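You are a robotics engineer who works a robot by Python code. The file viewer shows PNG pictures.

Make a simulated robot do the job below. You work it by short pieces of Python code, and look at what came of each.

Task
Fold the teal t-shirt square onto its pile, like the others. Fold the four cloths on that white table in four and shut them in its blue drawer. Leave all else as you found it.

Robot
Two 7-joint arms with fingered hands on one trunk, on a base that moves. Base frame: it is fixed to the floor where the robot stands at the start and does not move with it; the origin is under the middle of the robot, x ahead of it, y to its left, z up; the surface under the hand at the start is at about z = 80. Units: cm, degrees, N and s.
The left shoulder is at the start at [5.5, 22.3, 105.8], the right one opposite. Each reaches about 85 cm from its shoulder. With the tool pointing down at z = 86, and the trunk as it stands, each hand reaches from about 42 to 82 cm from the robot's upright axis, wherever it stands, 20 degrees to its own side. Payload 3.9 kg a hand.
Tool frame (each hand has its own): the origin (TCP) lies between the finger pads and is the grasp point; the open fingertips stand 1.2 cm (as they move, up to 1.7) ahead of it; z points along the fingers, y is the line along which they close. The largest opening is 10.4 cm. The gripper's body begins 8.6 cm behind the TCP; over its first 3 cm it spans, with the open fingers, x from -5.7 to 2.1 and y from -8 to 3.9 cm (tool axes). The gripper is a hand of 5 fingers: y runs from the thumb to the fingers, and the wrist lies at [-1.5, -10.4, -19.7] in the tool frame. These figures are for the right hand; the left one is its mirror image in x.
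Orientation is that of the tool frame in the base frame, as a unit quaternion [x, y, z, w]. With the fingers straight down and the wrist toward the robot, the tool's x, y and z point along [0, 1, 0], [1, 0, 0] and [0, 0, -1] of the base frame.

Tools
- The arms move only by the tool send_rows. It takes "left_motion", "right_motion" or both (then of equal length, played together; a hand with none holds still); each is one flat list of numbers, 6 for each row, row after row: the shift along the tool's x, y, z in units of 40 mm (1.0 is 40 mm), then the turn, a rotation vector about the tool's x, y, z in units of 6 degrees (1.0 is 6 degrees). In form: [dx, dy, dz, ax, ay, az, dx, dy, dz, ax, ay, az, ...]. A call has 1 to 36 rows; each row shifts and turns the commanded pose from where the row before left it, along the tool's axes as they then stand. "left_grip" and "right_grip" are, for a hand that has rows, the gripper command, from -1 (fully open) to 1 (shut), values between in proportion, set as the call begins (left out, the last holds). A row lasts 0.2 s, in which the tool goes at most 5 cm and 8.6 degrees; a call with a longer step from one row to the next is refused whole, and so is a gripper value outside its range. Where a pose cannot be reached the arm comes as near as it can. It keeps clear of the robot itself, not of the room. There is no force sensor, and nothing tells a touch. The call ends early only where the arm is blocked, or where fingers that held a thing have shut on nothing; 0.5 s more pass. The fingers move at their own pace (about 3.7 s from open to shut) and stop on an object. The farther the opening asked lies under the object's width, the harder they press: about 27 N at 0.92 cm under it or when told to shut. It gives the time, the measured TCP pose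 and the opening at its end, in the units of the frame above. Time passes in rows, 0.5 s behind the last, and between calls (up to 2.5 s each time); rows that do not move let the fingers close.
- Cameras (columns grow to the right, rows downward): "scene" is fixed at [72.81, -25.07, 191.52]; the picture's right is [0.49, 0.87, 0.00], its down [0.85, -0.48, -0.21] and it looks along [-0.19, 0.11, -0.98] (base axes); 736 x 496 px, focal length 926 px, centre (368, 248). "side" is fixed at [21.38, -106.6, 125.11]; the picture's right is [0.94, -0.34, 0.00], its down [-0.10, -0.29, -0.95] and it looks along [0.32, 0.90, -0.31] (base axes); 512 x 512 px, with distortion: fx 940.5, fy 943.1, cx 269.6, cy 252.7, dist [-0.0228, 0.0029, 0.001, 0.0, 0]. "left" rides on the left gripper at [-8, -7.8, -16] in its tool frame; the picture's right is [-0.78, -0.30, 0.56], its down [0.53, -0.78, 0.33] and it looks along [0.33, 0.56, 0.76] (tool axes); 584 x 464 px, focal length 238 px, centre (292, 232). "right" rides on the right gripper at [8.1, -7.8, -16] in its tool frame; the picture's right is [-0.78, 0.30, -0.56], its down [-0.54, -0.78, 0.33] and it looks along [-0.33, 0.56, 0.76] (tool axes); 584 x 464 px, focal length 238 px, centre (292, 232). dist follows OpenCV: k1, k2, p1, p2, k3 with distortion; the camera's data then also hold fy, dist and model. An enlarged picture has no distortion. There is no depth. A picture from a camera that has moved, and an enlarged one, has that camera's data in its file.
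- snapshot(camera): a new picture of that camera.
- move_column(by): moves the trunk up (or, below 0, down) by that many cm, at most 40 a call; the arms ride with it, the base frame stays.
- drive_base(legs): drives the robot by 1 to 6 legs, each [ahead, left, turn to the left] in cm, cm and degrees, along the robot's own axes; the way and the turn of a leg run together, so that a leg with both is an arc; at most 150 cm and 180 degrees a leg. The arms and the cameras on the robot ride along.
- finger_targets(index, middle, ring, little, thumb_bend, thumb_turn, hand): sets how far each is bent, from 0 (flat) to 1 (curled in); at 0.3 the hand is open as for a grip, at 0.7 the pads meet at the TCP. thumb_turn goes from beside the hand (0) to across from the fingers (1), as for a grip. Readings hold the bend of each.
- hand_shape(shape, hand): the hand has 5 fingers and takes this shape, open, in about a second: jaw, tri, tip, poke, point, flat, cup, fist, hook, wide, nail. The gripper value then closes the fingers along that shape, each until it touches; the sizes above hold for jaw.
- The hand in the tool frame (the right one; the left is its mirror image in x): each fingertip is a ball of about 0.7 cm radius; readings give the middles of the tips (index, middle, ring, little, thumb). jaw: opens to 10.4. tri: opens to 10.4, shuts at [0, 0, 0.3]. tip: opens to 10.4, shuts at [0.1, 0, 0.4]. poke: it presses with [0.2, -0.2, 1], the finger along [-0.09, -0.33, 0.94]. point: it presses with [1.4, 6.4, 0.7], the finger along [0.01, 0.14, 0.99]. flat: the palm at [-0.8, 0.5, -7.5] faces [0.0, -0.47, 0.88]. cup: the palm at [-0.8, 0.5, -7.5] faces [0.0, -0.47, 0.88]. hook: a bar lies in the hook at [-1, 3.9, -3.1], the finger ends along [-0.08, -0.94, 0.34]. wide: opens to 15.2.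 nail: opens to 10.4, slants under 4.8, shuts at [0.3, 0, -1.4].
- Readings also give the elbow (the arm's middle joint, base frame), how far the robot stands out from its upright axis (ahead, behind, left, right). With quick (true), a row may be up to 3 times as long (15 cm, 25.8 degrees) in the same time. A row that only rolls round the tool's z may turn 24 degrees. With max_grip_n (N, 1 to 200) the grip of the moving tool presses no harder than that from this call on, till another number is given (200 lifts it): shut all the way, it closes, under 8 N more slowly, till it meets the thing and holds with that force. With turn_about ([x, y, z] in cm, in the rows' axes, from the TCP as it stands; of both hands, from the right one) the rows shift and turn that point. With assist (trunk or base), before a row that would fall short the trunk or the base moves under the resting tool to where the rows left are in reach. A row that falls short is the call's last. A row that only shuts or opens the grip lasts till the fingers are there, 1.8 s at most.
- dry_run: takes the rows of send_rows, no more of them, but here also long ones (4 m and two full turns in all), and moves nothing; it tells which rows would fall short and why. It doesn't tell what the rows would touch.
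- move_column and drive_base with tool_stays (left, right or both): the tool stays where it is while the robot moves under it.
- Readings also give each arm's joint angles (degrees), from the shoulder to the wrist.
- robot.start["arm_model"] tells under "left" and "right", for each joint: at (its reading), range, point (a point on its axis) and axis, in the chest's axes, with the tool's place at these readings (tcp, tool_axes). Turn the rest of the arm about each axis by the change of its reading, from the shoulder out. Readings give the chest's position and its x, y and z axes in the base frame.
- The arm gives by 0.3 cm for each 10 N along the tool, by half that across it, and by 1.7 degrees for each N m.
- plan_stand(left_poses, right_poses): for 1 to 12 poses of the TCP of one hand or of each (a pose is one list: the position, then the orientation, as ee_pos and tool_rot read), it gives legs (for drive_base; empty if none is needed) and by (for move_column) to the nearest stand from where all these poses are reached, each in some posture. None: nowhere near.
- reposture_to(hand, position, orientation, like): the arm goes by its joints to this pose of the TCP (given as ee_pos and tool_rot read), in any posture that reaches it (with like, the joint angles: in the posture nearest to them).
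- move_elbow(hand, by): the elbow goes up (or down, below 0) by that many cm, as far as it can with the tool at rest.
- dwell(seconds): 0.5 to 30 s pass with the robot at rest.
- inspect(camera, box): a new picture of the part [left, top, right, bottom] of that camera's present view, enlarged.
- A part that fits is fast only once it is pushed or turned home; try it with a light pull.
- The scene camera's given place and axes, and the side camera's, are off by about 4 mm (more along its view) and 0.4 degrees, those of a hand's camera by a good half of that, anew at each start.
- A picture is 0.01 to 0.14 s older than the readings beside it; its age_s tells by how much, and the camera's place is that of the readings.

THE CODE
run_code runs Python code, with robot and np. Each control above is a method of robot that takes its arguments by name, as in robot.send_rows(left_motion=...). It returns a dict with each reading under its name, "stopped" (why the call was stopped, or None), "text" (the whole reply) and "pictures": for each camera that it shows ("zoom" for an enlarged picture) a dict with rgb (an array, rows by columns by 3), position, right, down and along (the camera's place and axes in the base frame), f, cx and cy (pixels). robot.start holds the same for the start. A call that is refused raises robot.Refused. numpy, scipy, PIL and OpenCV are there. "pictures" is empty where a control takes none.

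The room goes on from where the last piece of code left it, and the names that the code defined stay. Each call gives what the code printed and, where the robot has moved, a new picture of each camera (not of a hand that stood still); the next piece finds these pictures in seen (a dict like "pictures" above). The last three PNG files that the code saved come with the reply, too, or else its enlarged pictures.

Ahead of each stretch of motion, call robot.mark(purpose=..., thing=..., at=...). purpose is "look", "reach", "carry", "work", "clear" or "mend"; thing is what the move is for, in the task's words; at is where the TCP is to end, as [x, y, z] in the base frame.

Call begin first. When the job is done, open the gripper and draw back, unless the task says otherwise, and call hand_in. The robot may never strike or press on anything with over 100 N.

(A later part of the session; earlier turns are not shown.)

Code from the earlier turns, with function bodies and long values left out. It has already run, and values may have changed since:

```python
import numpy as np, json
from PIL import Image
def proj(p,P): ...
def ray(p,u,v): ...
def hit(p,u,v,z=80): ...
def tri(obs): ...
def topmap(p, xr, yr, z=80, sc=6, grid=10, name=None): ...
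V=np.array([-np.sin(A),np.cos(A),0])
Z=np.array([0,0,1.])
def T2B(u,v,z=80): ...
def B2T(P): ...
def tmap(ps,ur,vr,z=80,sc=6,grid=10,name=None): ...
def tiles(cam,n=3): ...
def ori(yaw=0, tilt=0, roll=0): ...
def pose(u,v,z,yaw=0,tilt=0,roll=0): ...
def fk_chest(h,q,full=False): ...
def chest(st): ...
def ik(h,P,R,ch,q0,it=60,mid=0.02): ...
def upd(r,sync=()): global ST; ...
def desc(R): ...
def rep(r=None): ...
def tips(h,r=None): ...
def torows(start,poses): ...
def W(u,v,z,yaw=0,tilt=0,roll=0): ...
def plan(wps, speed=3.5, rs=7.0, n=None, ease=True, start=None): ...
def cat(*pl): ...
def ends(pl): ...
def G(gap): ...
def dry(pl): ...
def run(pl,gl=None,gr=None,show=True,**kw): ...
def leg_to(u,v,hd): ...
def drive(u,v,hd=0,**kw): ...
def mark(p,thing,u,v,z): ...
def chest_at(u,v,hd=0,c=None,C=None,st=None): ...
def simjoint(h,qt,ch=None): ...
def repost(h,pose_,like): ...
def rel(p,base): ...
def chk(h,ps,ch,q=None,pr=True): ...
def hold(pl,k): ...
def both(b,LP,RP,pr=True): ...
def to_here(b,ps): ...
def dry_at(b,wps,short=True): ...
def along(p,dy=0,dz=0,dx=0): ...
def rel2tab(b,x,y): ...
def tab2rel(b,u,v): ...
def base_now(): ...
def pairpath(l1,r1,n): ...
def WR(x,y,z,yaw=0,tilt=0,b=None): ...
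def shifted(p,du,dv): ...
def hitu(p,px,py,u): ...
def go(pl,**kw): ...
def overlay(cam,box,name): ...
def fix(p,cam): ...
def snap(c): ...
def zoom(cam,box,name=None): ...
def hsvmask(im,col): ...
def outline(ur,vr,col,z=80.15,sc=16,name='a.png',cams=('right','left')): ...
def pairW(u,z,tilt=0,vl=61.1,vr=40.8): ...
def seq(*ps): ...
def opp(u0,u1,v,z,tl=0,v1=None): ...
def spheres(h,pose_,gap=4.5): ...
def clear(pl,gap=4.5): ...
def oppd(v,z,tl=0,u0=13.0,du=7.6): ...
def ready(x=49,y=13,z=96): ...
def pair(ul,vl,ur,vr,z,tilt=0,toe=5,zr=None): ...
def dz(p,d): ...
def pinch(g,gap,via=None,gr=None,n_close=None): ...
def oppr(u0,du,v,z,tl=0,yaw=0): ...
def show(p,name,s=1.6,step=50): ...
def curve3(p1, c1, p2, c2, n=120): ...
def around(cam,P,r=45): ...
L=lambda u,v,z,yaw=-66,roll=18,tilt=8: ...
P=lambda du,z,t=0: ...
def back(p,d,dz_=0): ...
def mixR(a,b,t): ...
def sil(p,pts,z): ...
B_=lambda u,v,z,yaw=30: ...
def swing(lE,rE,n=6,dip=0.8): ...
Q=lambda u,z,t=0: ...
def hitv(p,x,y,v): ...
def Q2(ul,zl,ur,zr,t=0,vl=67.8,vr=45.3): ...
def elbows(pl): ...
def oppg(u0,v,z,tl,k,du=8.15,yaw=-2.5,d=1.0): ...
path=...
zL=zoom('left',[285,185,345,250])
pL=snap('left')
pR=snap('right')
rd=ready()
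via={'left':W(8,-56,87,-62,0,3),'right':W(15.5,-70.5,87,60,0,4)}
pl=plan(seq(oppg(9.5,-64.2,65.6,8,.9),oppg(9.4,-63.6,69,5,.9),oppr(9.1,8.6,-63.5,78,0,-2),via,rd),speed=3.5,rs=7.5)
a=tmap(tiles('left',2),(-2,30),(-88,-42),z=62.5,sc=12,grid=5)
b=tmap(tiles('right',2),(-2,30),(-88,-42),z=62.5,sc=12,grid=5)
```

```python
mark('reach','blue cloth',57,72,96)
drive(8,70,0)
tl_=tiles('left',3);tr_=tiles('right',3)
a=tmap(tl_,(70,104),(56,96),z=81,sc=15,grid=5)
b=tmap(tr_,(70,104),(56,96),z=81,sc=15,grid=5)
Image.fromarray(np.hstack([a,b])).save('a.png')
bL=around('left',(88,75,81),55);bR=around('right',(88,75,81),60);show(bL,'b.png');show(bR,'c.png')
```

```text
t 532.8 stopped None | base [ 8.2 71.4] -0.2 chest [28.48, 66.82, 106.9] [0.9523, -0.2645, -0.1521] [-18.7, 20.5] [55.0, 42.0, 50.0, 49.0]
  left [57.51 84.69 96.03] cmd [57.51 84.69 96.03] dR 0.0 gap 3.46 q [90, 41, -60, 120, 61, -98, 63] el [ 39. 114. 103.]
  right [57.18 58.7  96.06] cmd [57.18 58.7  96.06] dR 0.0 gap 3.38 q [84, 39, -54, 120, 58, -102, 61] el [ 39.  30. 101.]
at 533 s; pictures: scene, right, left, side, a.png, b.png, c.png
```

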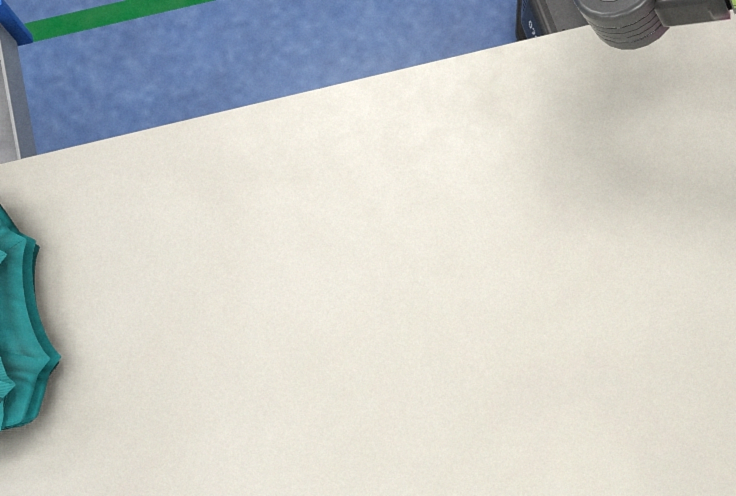

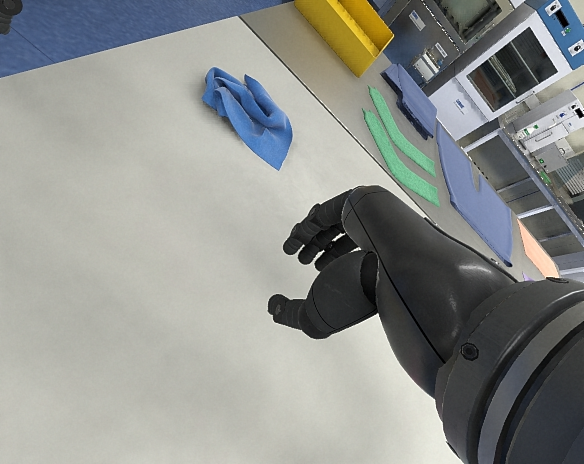

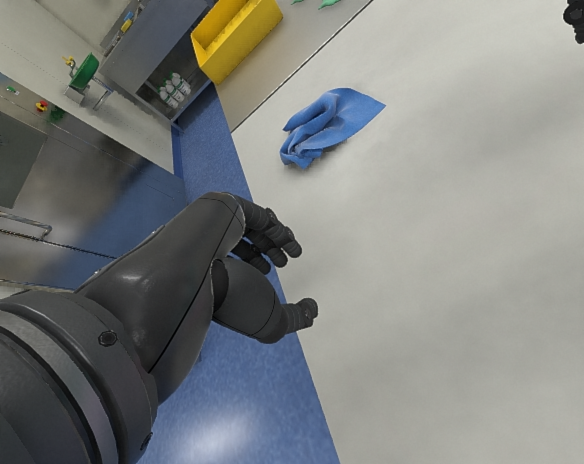

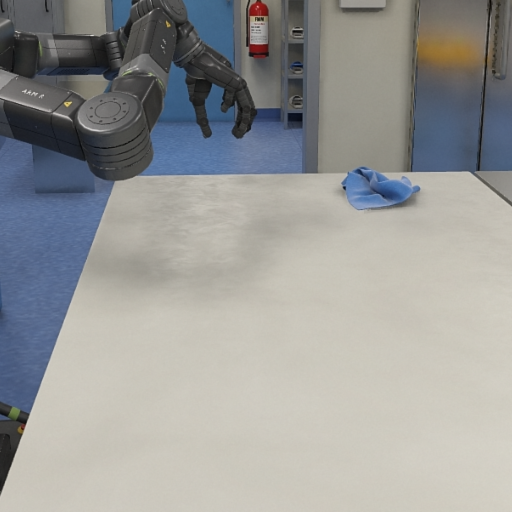

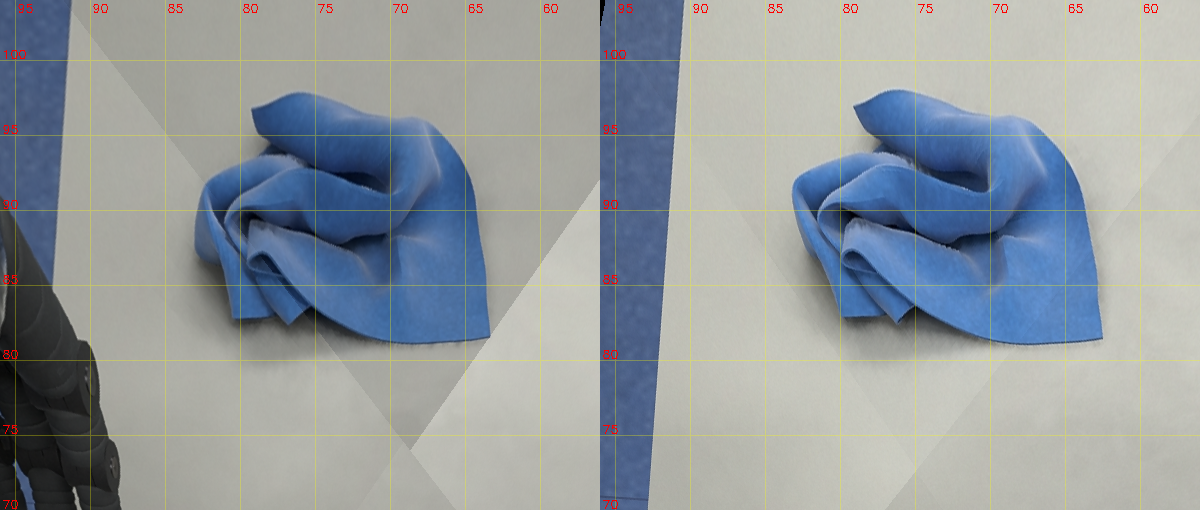

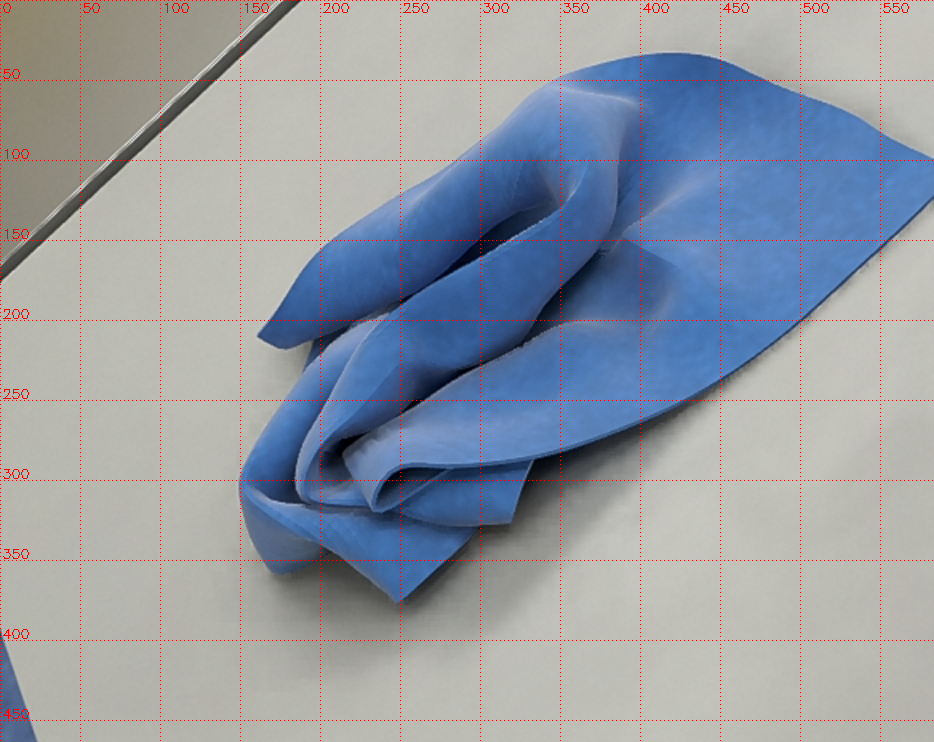

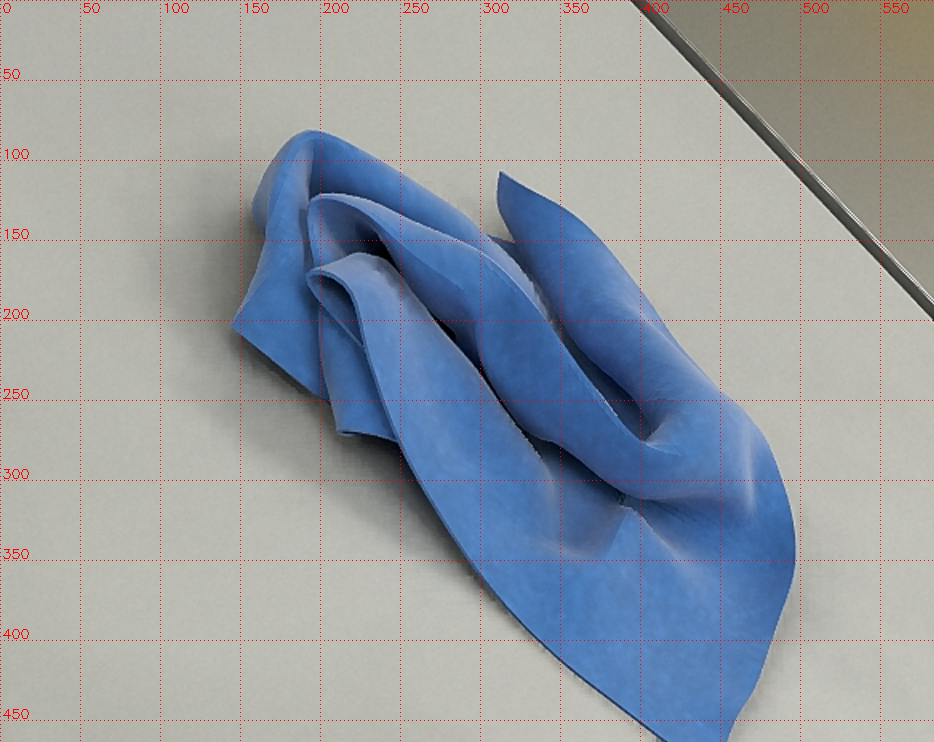

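```python
mark('reach','blue cloth',85,66,81)
drive(14.3,71.4,-0.2)
hov={'right':W(80,61,88,45,0,3)}
pl=plan(seq(hov),speed=3.8,rs=7.5)
go(pl,gr=4.5)
bR=around('right',(86,68,80.2),110)
a=tmap([bR],(76,96),(56,80),z=80.2,sc=24,grid=2);b=tmap([around('left',(86,68,80.2),60)],(76,96),(56,80),z=80.2,sc=24,grid=2)
Image.fromarray(np.hstack([a,b])).save('a.png')
```

```text
t 534.5 stopped None | base [14.3 71.7] -0.4 chest [34.26, 65.05, 106.9] [0.9524, -0.2648, -0.1514] [-18.7, 20.5] [55.0, 42.0, 50.0, 49.0]
  left [63.56 84.48 96.08] cmd [63.56 84.48 96.08] dR 0.0 gap 3.46 q [90, 41, -60, 120, 61, -98, 63] el [ 46. 114. 103.]
  right [63.24 58.5  96.08] cmd [63.24 58.5  96.08] dR 0.0 gap 3.38 q [84, 39, -54, 120, 58, -102, 61] el [ 46.  30. 101.]
t 536.5 stopped None | base [14.3 71.7] -0.4 chest [34.35, 65.05, 106.9] [0.9522, -0.2648, -0.1523] [-18.7, 20.5] [73.0, 42.0, 50.0, 42.0]
  left [63.61 84.5  96.06] cmd [63.56 84.48 96.08] dR 0.0 gap 3.46 q [90, 41, -60, 120, 61, -98, 63] el [ 46. 114. 103.]
  right [80.02 61.09 87.98] cmd [80. 61. 88.] dR 0.1 gap 4.31 q [82, 24, -54, 68, 73, -73, -10] el [49. 37. 99.]
at 536 s; pictures: scene, right, left, side, a.png
```

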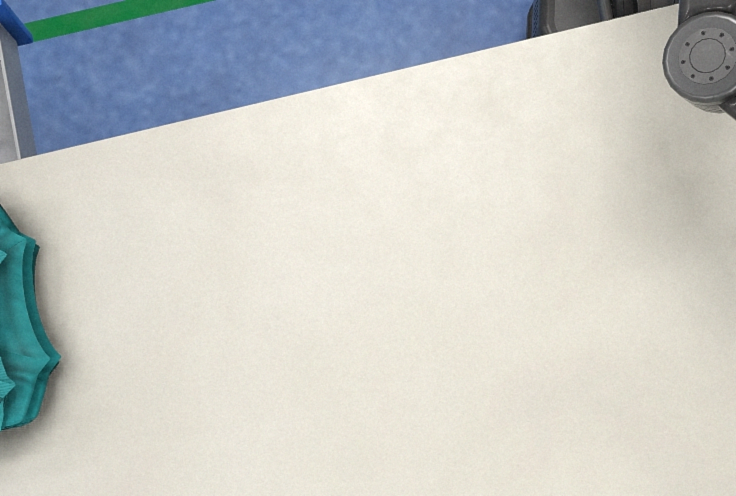

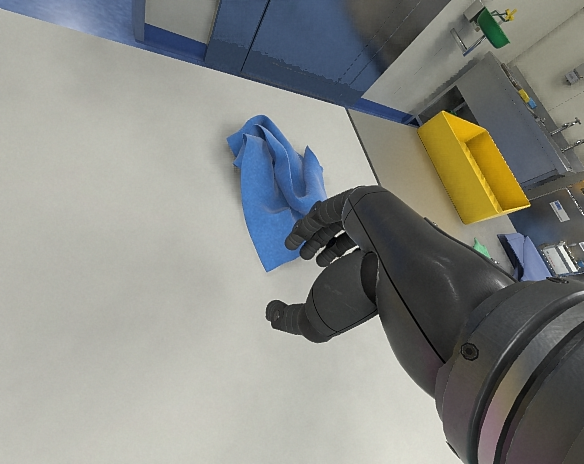

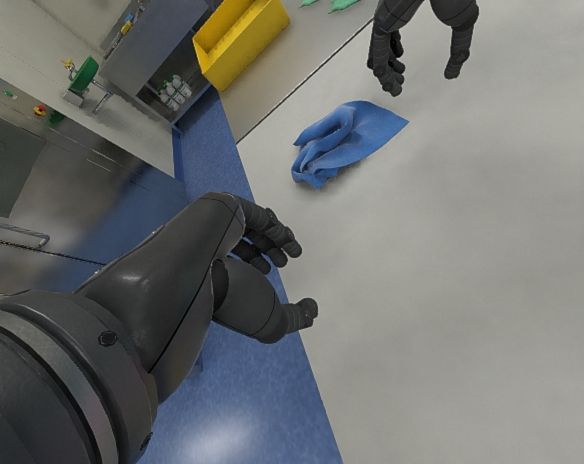

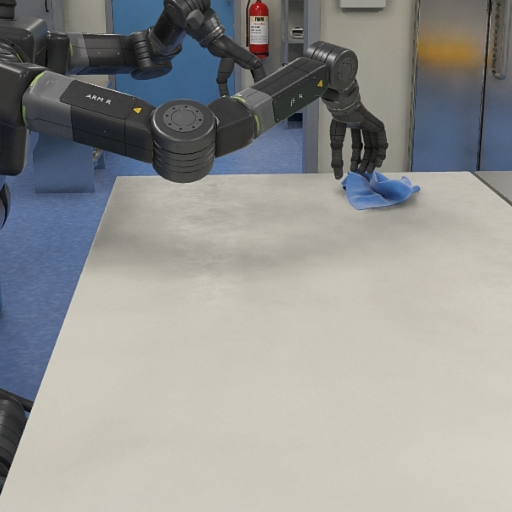

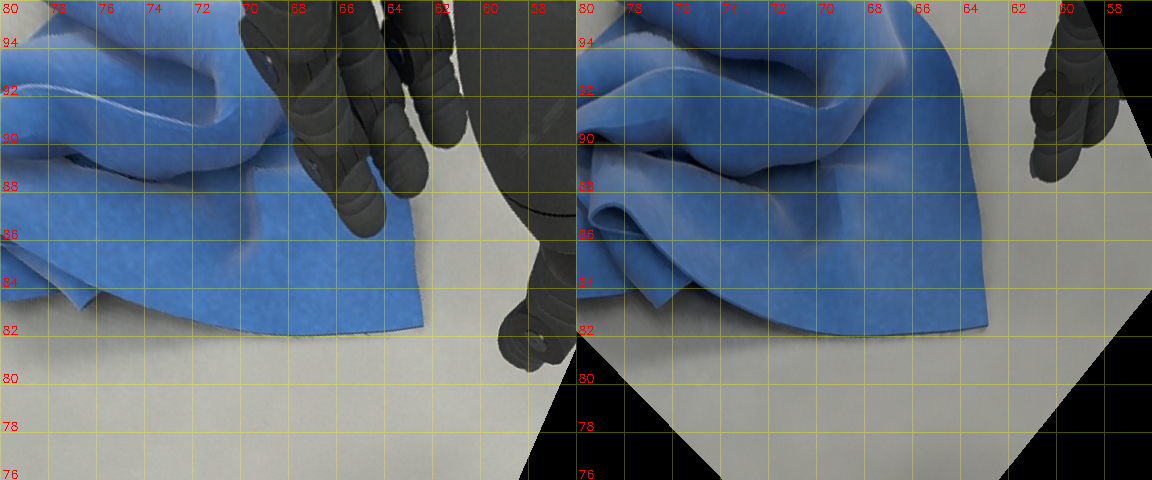

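```python
gE={'right':W(85.35,65.9,80.95,48,0,2)}
pinch(gE,4.4)
zR=around('right',(85.3,66,81),60);Image.fromarray(zR['rgb']).save('a.png')
```

```text
{'right': array([85.47, 66.  , 81.28])}
t 542.2 stopped None | base [14.3 71.7] -0.4 chest [34.31, 65.1, 106.9] [0.9523, -0.2648, -0.1518] [-18.7, 20.5] [77.0, 42.0, 50.0, 33.0]
  left [63.61 84.55 96.05] cmd [63.56 84.48 96.08] dR 0.0 gap 3.46 q [90, 41, -60, 120, 61, -98, 63] el [ 46. 114. 103.]
  right [85.49 65.97 81.32] cmd [85.35 65.9  81.  ] dR 0.1 gap 0.0 q [83, 8, -55, 38, 72, -64, -28] el [52. 47. 99.]
[array([ 0.4 ,  0.24, -0.73])]
at 542 s; pictures: scene, right, side, a.png
```

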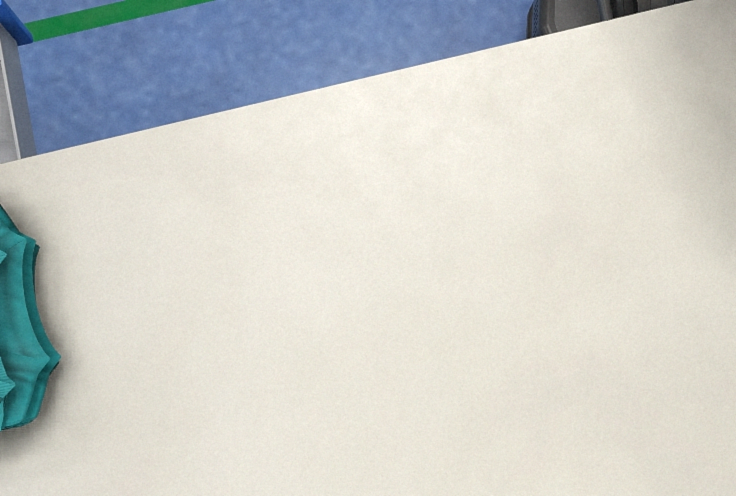

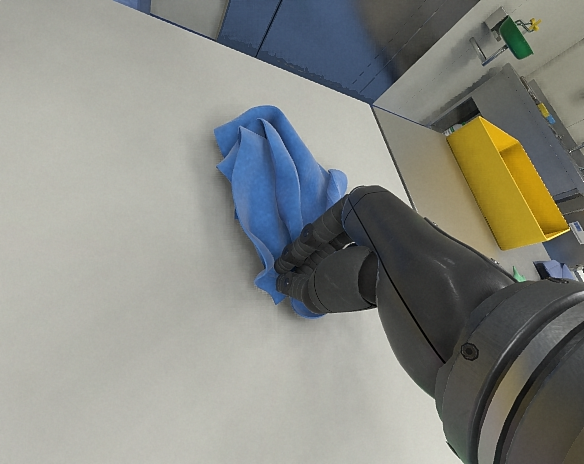

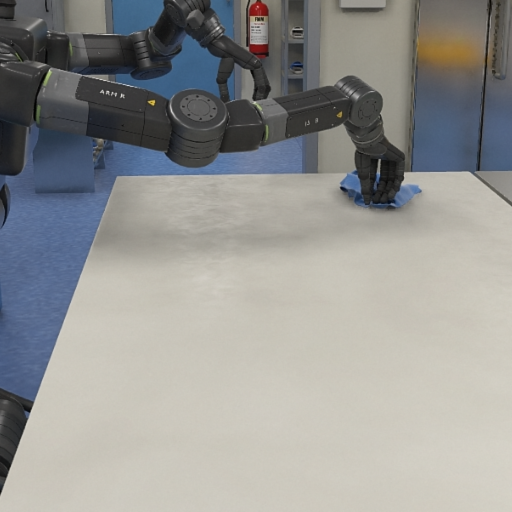

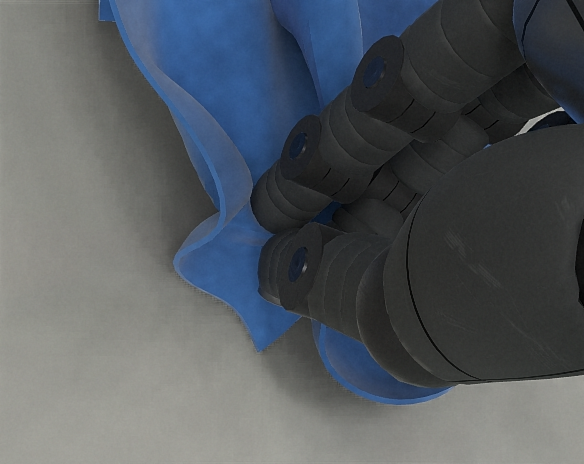

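```python
mark('work','blue cloth',68,62,108)
go(plan(seq({'right':W(84.6,65.4,85,48,0,2)}),speed=1.5))
zR=around('right',(85,66,82),80);Image.fromarray(zR['rgb']).save('a.png');zoom('side',[325,140,435,230],'b.png');None
```

```text
t 543.4 stopped None | base [14.3 71.7] -0.4 chest [34.37, 65.09, 106.94] [0.9523, -0.2648, -0.1519] [-18.7, 20.5] [77.0, 42.0, 50.0, 35.0]
  left [63.62 84.55 96.04] cmd [63.56 84.48 96.08] dR 0.0 gap 3.46 q [90, 42, -60, 120, 61, -98, 63] el [ 46. 114. 103.]
  right [84.68 65.44 85.03] cmd [84.6 65.4 85. ] dR 0.1 gap 0.0 q [86, 11, -56, 45, 74, -67, -23] el [ 52.  45. 100.]
at 544 s; pictures: scene, right, side, a.png, b.png
```

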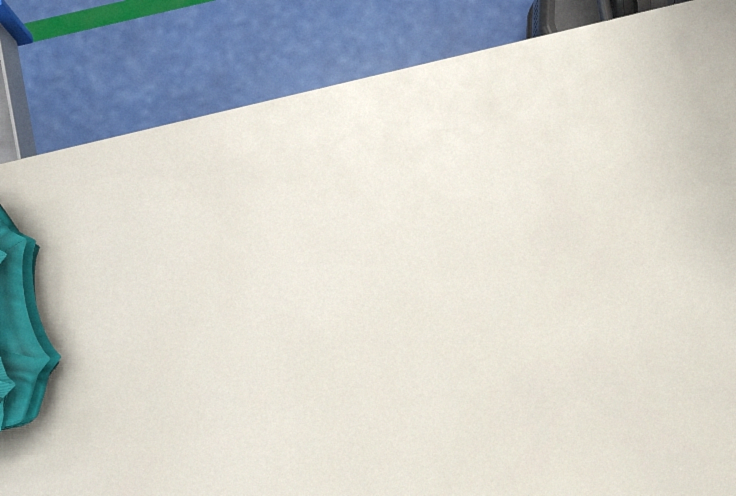

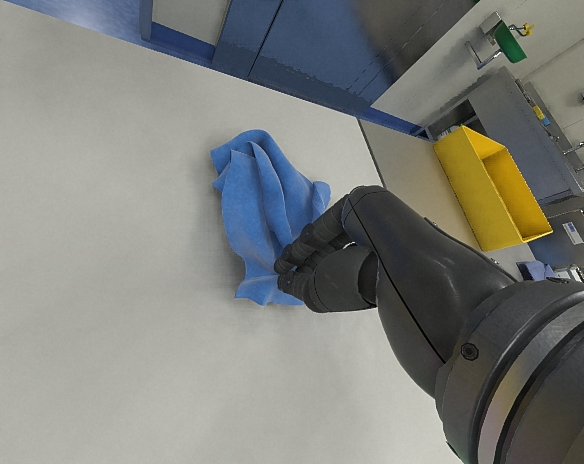

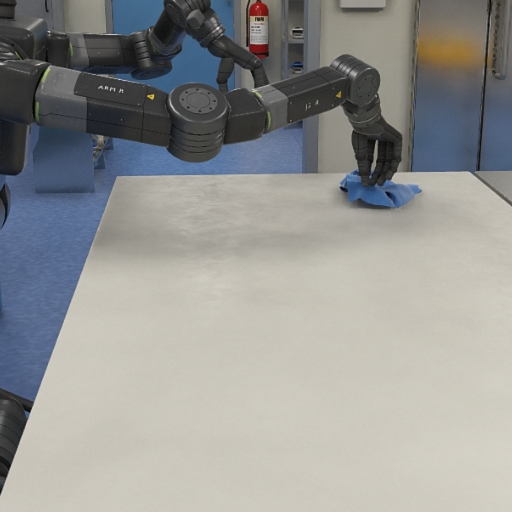

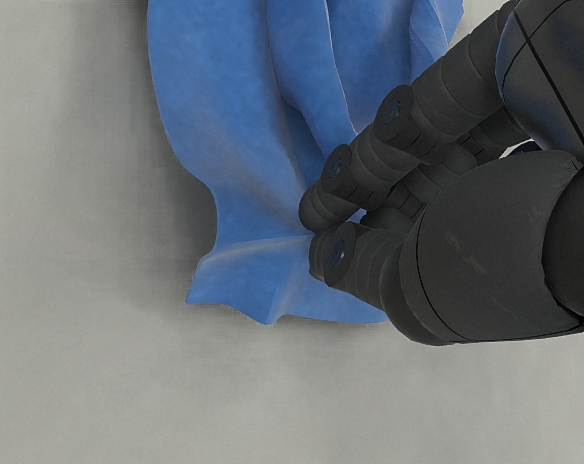

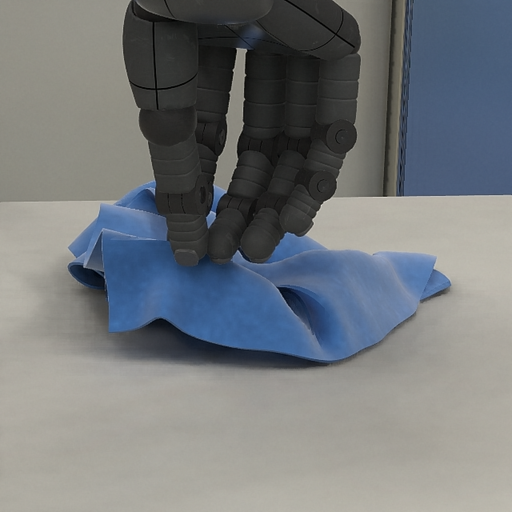

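```python
go(plan(seq({'right':W(82,64.5,91,46,0,2)}),speed=2))
zR=around('right',(83,65,88),90);Image.fromarray(zR['rgb']).save('a.png');zoom('side',[305,110,435,230],'b.png');None
```

```text
t 545.3 stopped None | base [14.3 71.7] -0.4 chest [34.35, 65.07, 106.94] [0.9523, -0.2648, -0.1519] [-18.7, 20.5] [74.0, 42.0, 50.0, 38.0]
  left [63.63 84.54 96.03] cmd [63.56 84.48 96.08] dR 0.1 gap 3.46 q [90, 42, -60, 120, 61, -98, 63] el [ 46. 114. 103.]
  right [82.02 64.61 90.99] cmd [82.  64.5 91. ] dR 0.3 gap 0.0 q [88, 17, -55, 59, 72, -74, -12] el [ 51.  41. 101.]
at 545 s; pictures: scene, right, side, a.png, b.png
```

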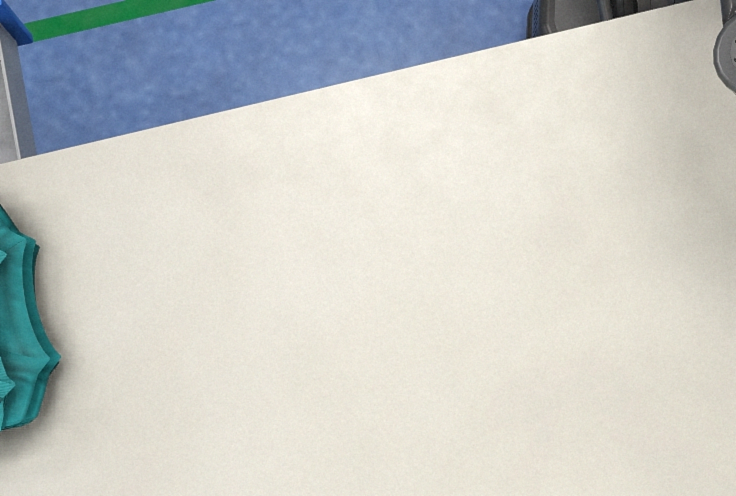

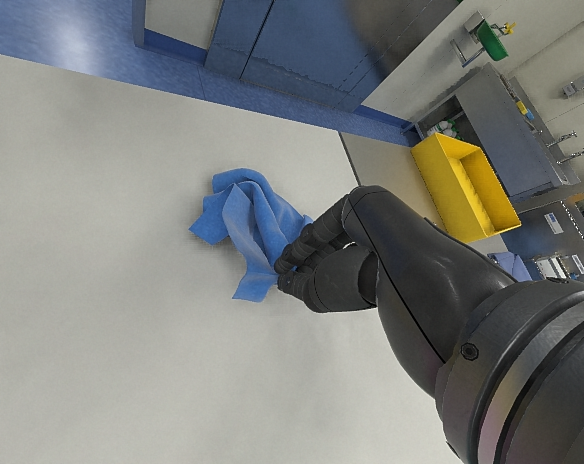

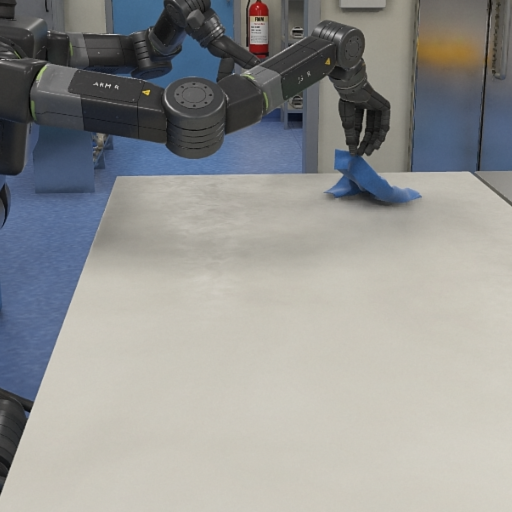

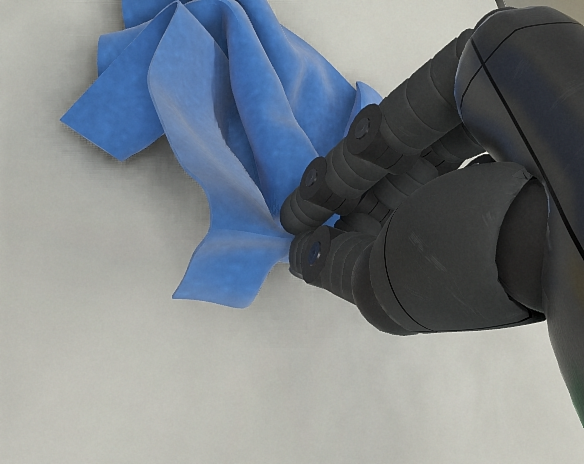

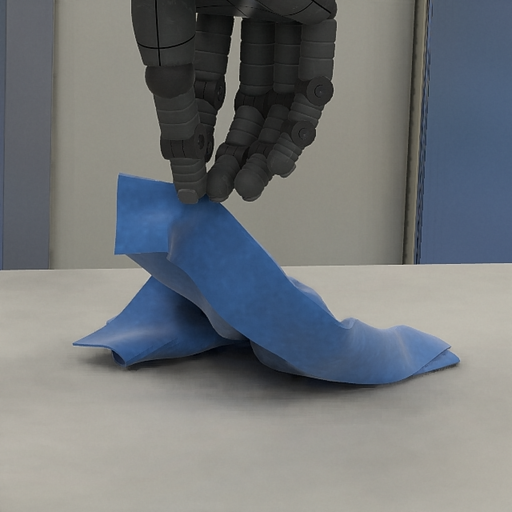

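```python
wp={'left':[W(62.5,85,96,-3,0,-12),W(61,83,95,0,0,-30)],'right':[W(78,64,101,46,8,2),W(66,63,111,45,22,2)]}
pl=plan(wp,speed=2.4)
print(clear(pl,3.5).min(),dry(pl)[:200]);elbows(pl)
```

```text
16.1 every row is in reach
left fingertips at the last pose, as now bent (base frame): [[82.9, 62.7, 94.9], [83.3, 64.2, 94.1], [83.7, 65.7, 93.6], [84.4, 67.5, 93.9], [78.1, 64.6, 94.7]]
right fingertips 
left lowest elbow [ 39. 121. 104.] [ 89.  59. -68. 129.  67. -67.  83.]
right lowest elbow [ 51.  40. 104.] [102.  46. -58. 108.  87. -65.  20.]
at 545 s; pictures: scene, side
```

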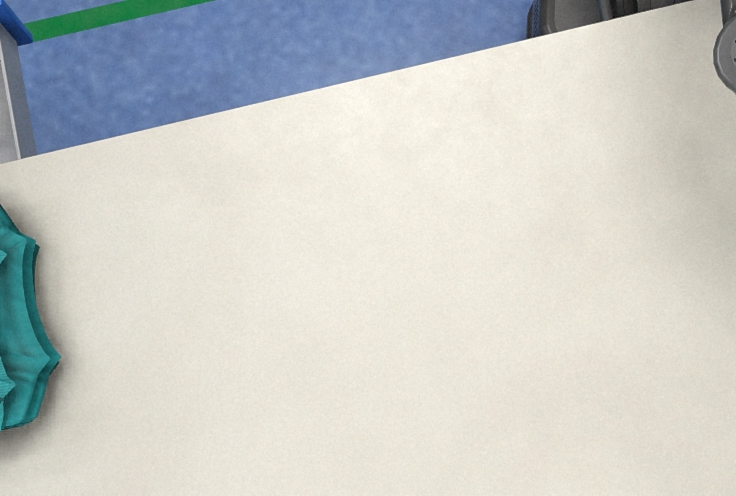

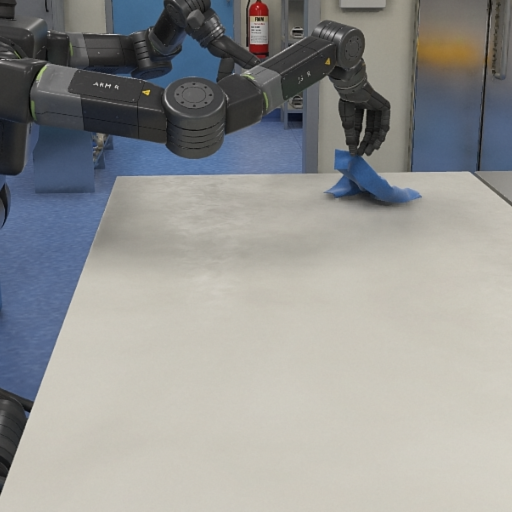

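```python
mark('work','blue cloth',66,63,111)
run(pl)
zS=zoom('side',[190,20,390,220]);zL=around('left',(66,64,93),130);zR=zoom('right',[130,220,330,400])
show(zR,'a.png');show(zL,'b.png');show(zS,'c.png')
```

```text
t 548.5 stopped None | base [14.3 71.7] -0.4 chest [34.3, 65.06, 106.83] [0.9522, -0.2647, -0.1525] [-18.7, 20.5] [56.0, 42.0, 55.0, 50.0]
  left [61.02 82.99 94.97] cmd [61. 83. 95.] dR 0.3 gap 3.46 q [74, 53, -49, 129, 64, -77, 78] el [ 40. 119.  99.]
  right [ 66.    62.99 110.96] cmd [ 66.  63. 111.] dR 0.2 gap 0.0 q [91, 38, -40, 108, 79, -78, 18] el [ 46.  30. 104.]
at 549 s; pictures: scene, right, left, side, a.png, b.png, c.png
```

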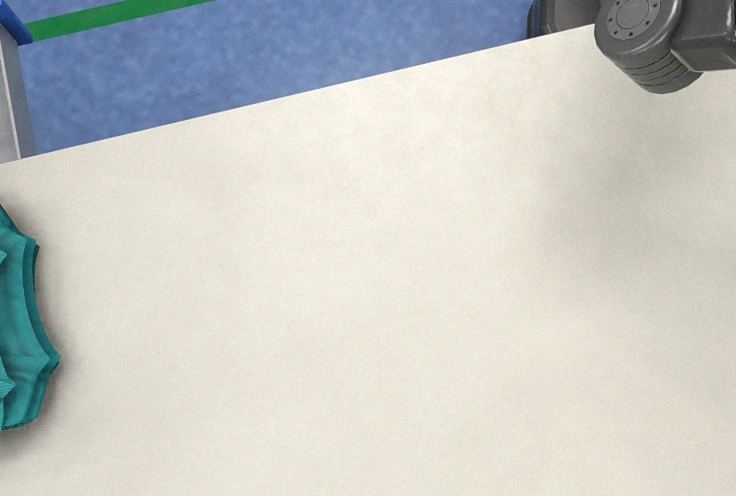

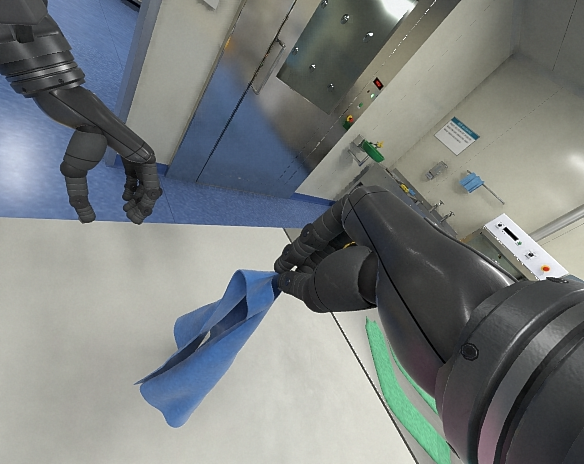

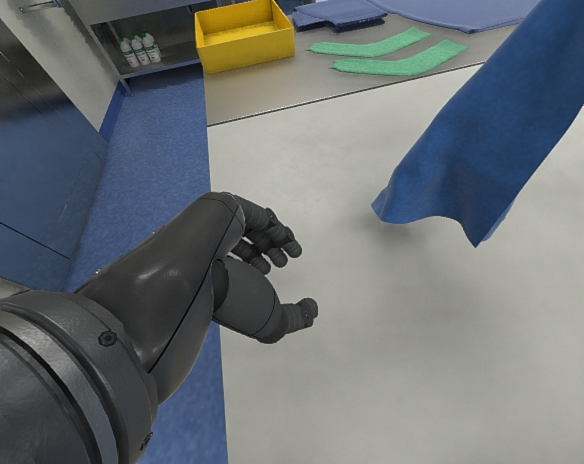

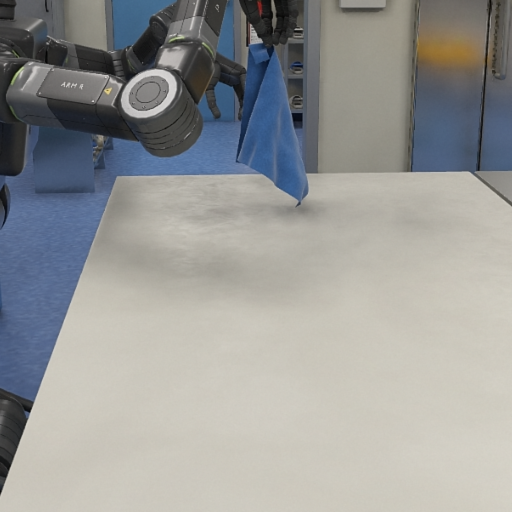

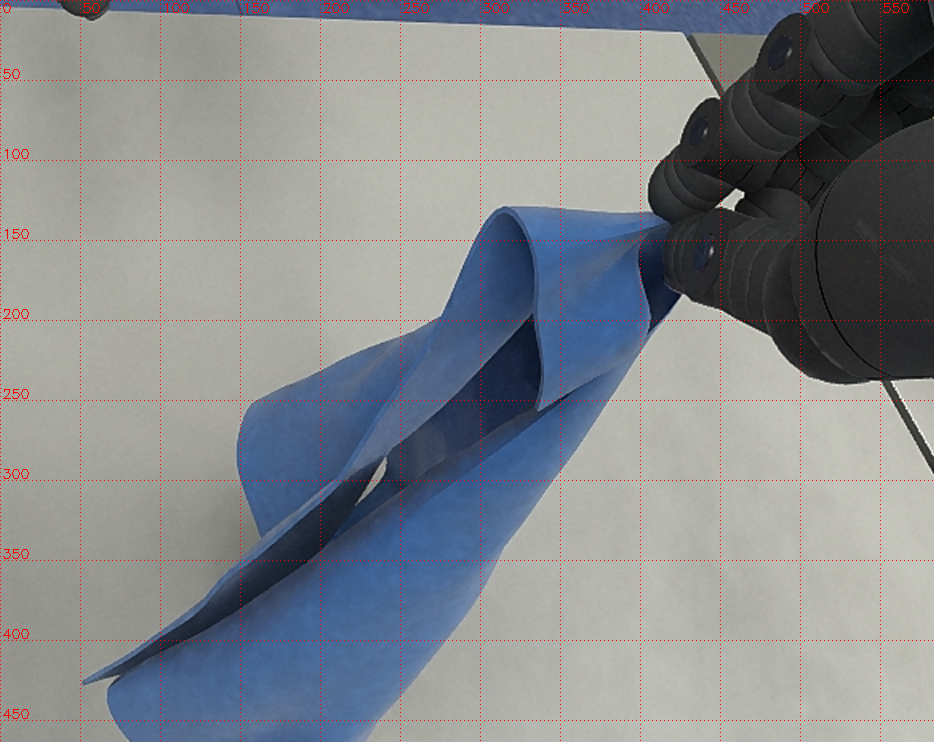

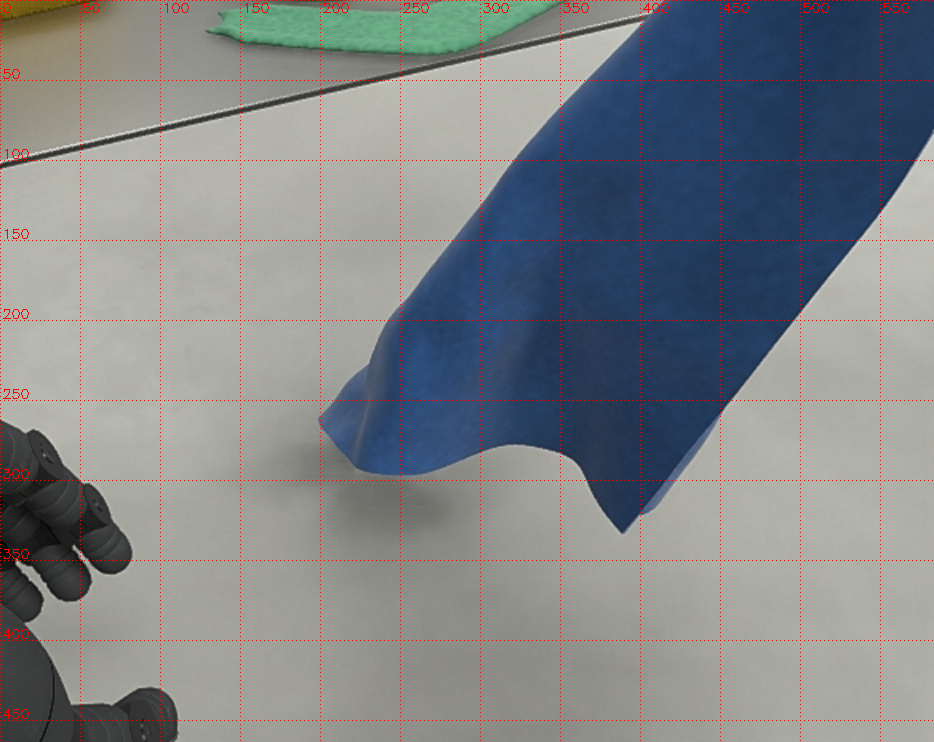

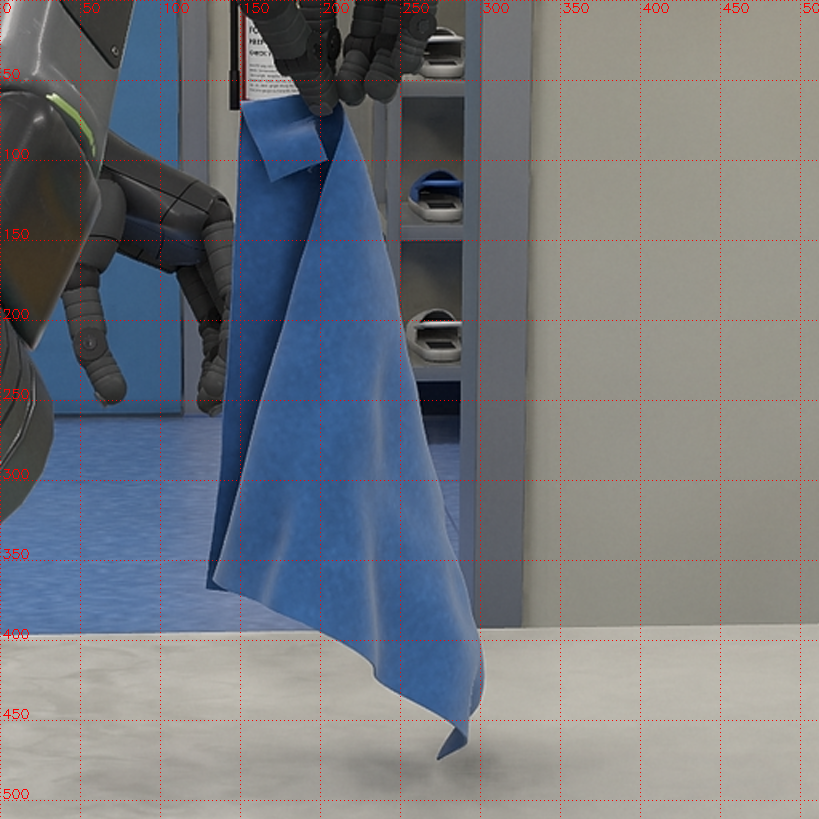

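```python
zR=zoom('right',[115,330,225,440]);zL=zoom('left',[430,180,540,267]);zS=zoom('side',[228,125,313,210])
show(zR,'a.png');show(zL,'b.png');show(zS,'c.png')
```

```text
at 552 s; pictures: a.png, b.png, c.png
```

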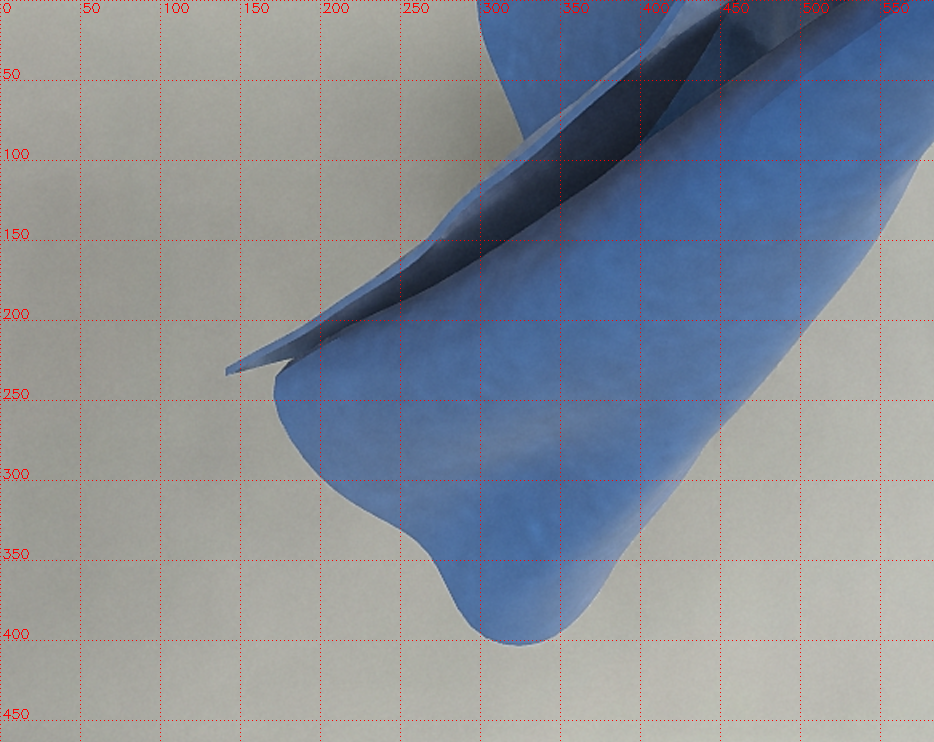

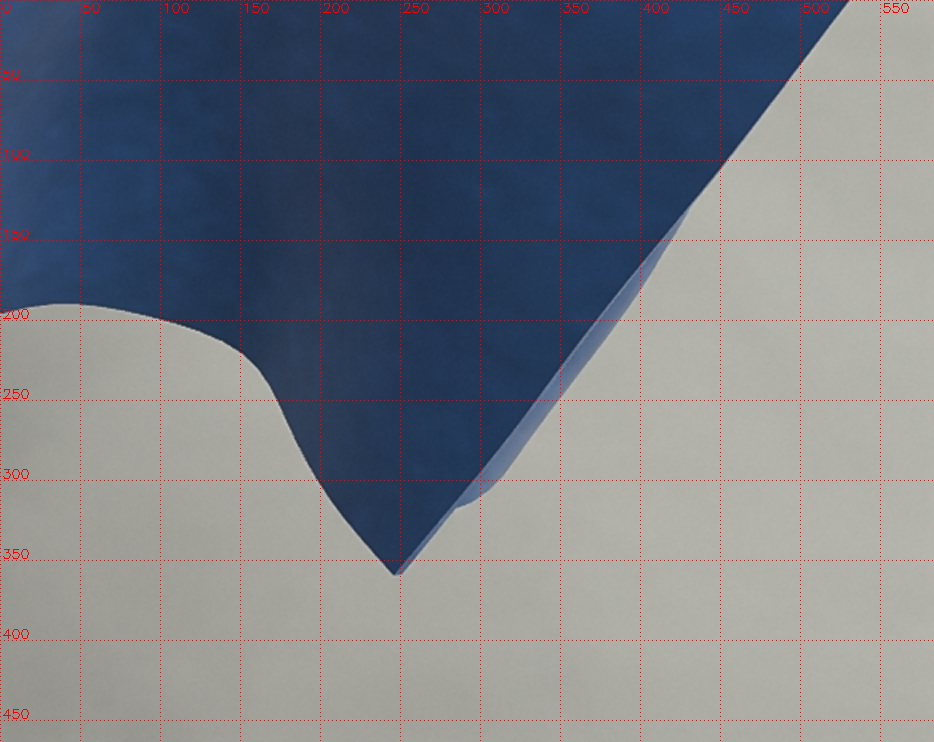

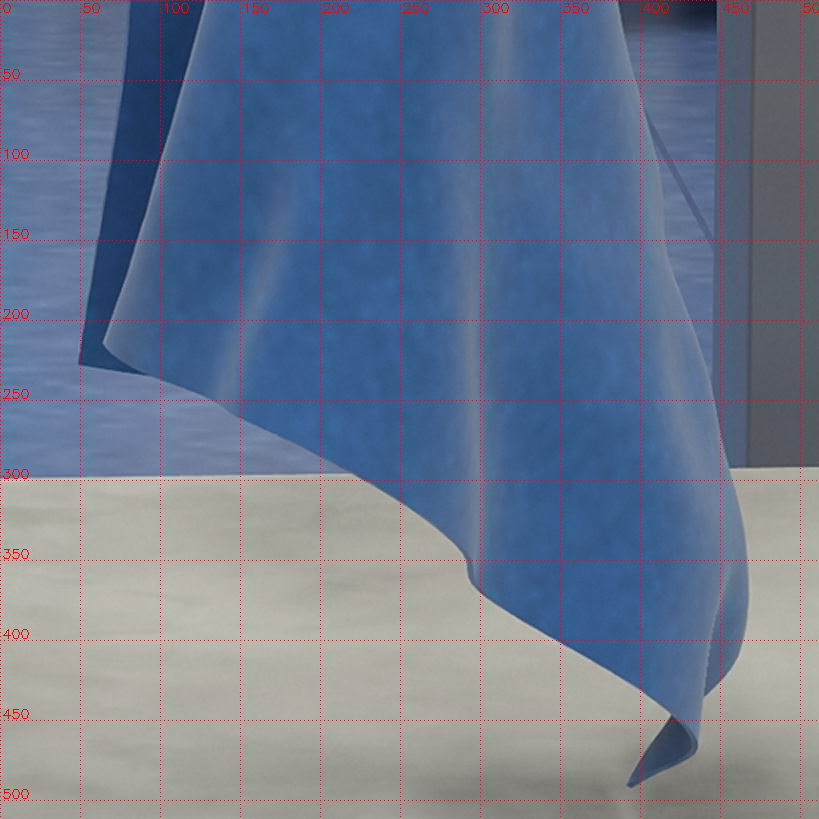

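```python
Gp,e=tri([(zL,247,359),(zR,141,232)]);print('G',B2T(Gp).round(2),e)
d=ray(zS,49,227);P0=zS['position'];Y=P0+d*((Gp-P0)@V)/(d@V);off=Gp-Y;print('offset',B2T(off).round(2))
zS2=dict(zS);zS2['position']=zS['position']+off
for nm,obs in[('roll front',[(zL,305,305),(zR,171,245)]),('roll front s',[(zR,171,245),(zS2,64,214)]),('roll2',[(zR,268,345),(zS2,140,253)]),('roll3',[(zR,322,403),(zS2,293,358)]),('G edge',[(zL,170,245),(zR,186,223)])]:
    X,e=tri(obs);print(nm,B2T(X).round(2),e)
Xe,s=curve3(zL,[(247,359),(300,298),(360,219),(430,130),(530,0)],zR,[(141,232),(200,199),(265,153),(300,118),(360,72)]);print(Xe[::25].round(1))
g=B2T(Gp)
for px in[(200,303),(170,245),(150,220),(100,200),(40,190)]:
    print(px,[B2T(hit(zL,*px,g[2]-k)).round(1).tolist() for k in(0.3,1,2)])
print(B2T(zL['position']),B2T(zR['position']))
```

```text
G [60.28 63.5  89.17] [np.float64(0.06), np.float64(0.06)]
offset [ 4.98  0.   -0.48]
roll front [60.52 62.73 90.35] [np.float64(0.1), np.float64(0.1)]
roll front s [60.65 62.81 89.68] [np.float64(0.04), np.float64(0.04)]
roll2 [62.44 59.55 89.17] [np.float64(0.26), np.float64(0.26)]
roll3 [65.51 57.54 86.13] [np.float64(1.44), np.float64(1.44)]
G edge [62.1  63.32 89.33] [np.float64(0.93), np.float64(0.93)]
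[[60.3 63.5 89.2]
 [60.6 63.3 91.2]
 [60.9 63.1 93.1]
 [61.2 63.  94.9]
 [61.3 63.1 96.6]
 [61.6 63.1 97.9]]
(200, 303) [[61.8, 63.2, 88.9], [62.1, 62.6, 88.2], [62.4, 61.7, 87.2]]
(170, 245) [[63.3, 62.8, 88.9], [63.6, 62.2, 88.2], [64.0, 61.3, 87.2]]
(150, 220) [[64.0, 62.7, 88.9], [64.3, 62.1, 88.2], [64.7, 61.2, 87.2]]
(100, 200) [[64.8, 63.3, 88.9], [65.1, 62.7, 88.2], [65.6, 61.9, 87.2]]
(40, 190) [[65.5, 64.3, 88.9], [65.9, 63.8, 88.2], [66.4, 63.0, 87.2]]
[ 53.48035633  83.91040289 113.0261911 ] [ 51.24133282  58.7233809  122.97370693]
at 552 s; pictures: none, as the robot has not moved
```

```python
wp={'left':[W(63.3,75.5,94,10,0,-45)],'right':[W(66,62,112,-25,22,2)]}
pl=plan(wp,speed=2.4,rs=5.5)
p2=plan({'left':[W(64.8,66.2,91.7,10,0,-50)],'right':wp['right']},start=ends(pl))
print(clear(cat(pl,p2),3.5).min(),dry(cat(pl,p2))[:200]);elbows(cat(pl,p2))
```

```text
6.6 every row is in reach
left fingertips at the last pose, as now bent (base frame): [[82.3, 46.0, 91.9], [82.4, 47.1, 90.6], [82.6, 48.4, 89.6], [82.9, 50.2, 89.2], [77.3, 46.9, 91.5]]
right fingertips 
left lowest elbow [ 45. 106.  88.] [ 60.  23. -53. 120.  28. -75. 100.]
right lowest elbow [ 44.  27. 109.] [ 141.   24. -100.  109.   71.  -99.  101.]
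at 554 s; pictures: scene, side
```

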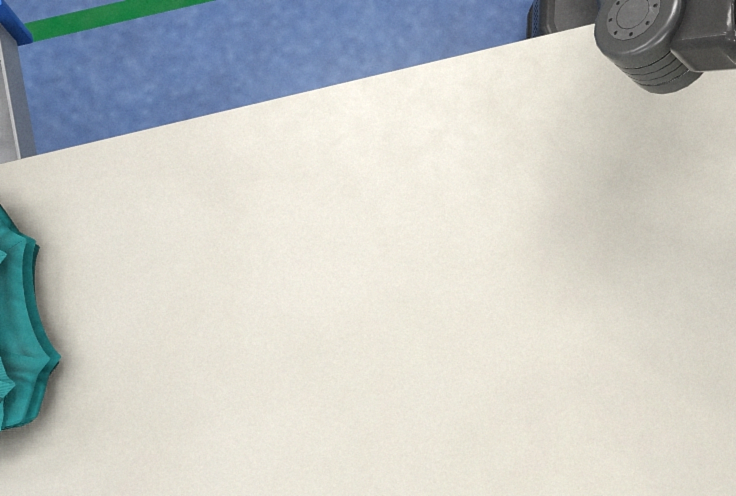

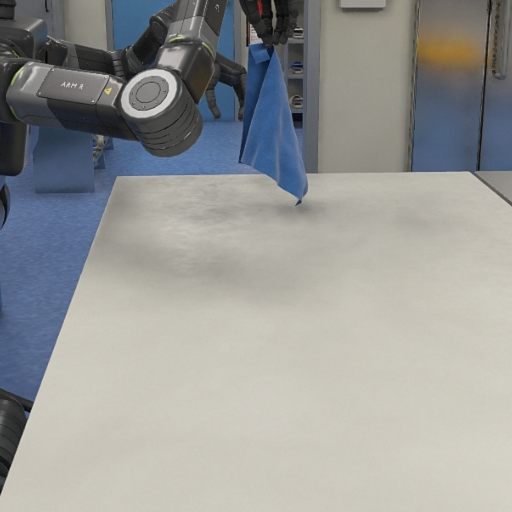

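```python
rep()
```

```text
t 548.5 stopped None | base [14.3 71.7] -0.4 chest [34.3, 65.06, 106.83] [0.9522, -0.2647, -0.1525] [-18.7, 20.5] [56.0, 42.0, 55.0, 50.0]
  left [61.02 82.99 94.97] cmd [61. 83. 95.] dR 0.3 gap 3.46 q [74, 53, -49, 129, 64, -77, 78] el [ 40. 119.  99.]
  right [ 66.    62.99 110.96] cmd [ 66.  63. 111.] dR 0.2 gap 0.0 q [91, 38, -40, 108, 79, -78, 18] el [ 46.  30. 104.]
at 554 s; pictures: none, as the robot has not moved
```

```python
a=snap('left');b=snap('right');c=snap('side');d=snap('scene')
Image.fromarray(a['rgb']).resize((1168,928)).save('a.png');Image.fromarray(b['rgb']).resize((1168,928)).save('b.png');Image.fromarray(c['rgb']).resize((1024,1024)).save('c.png')
print({h:len(v) for h,v in pl.items()}, off)
```

```text
{'left': 14, 'right': 14} [ 4.80710719 -1.30606212 -0.4769359 ]
at 554 s; pictures: a.png, b.png, c.png
```

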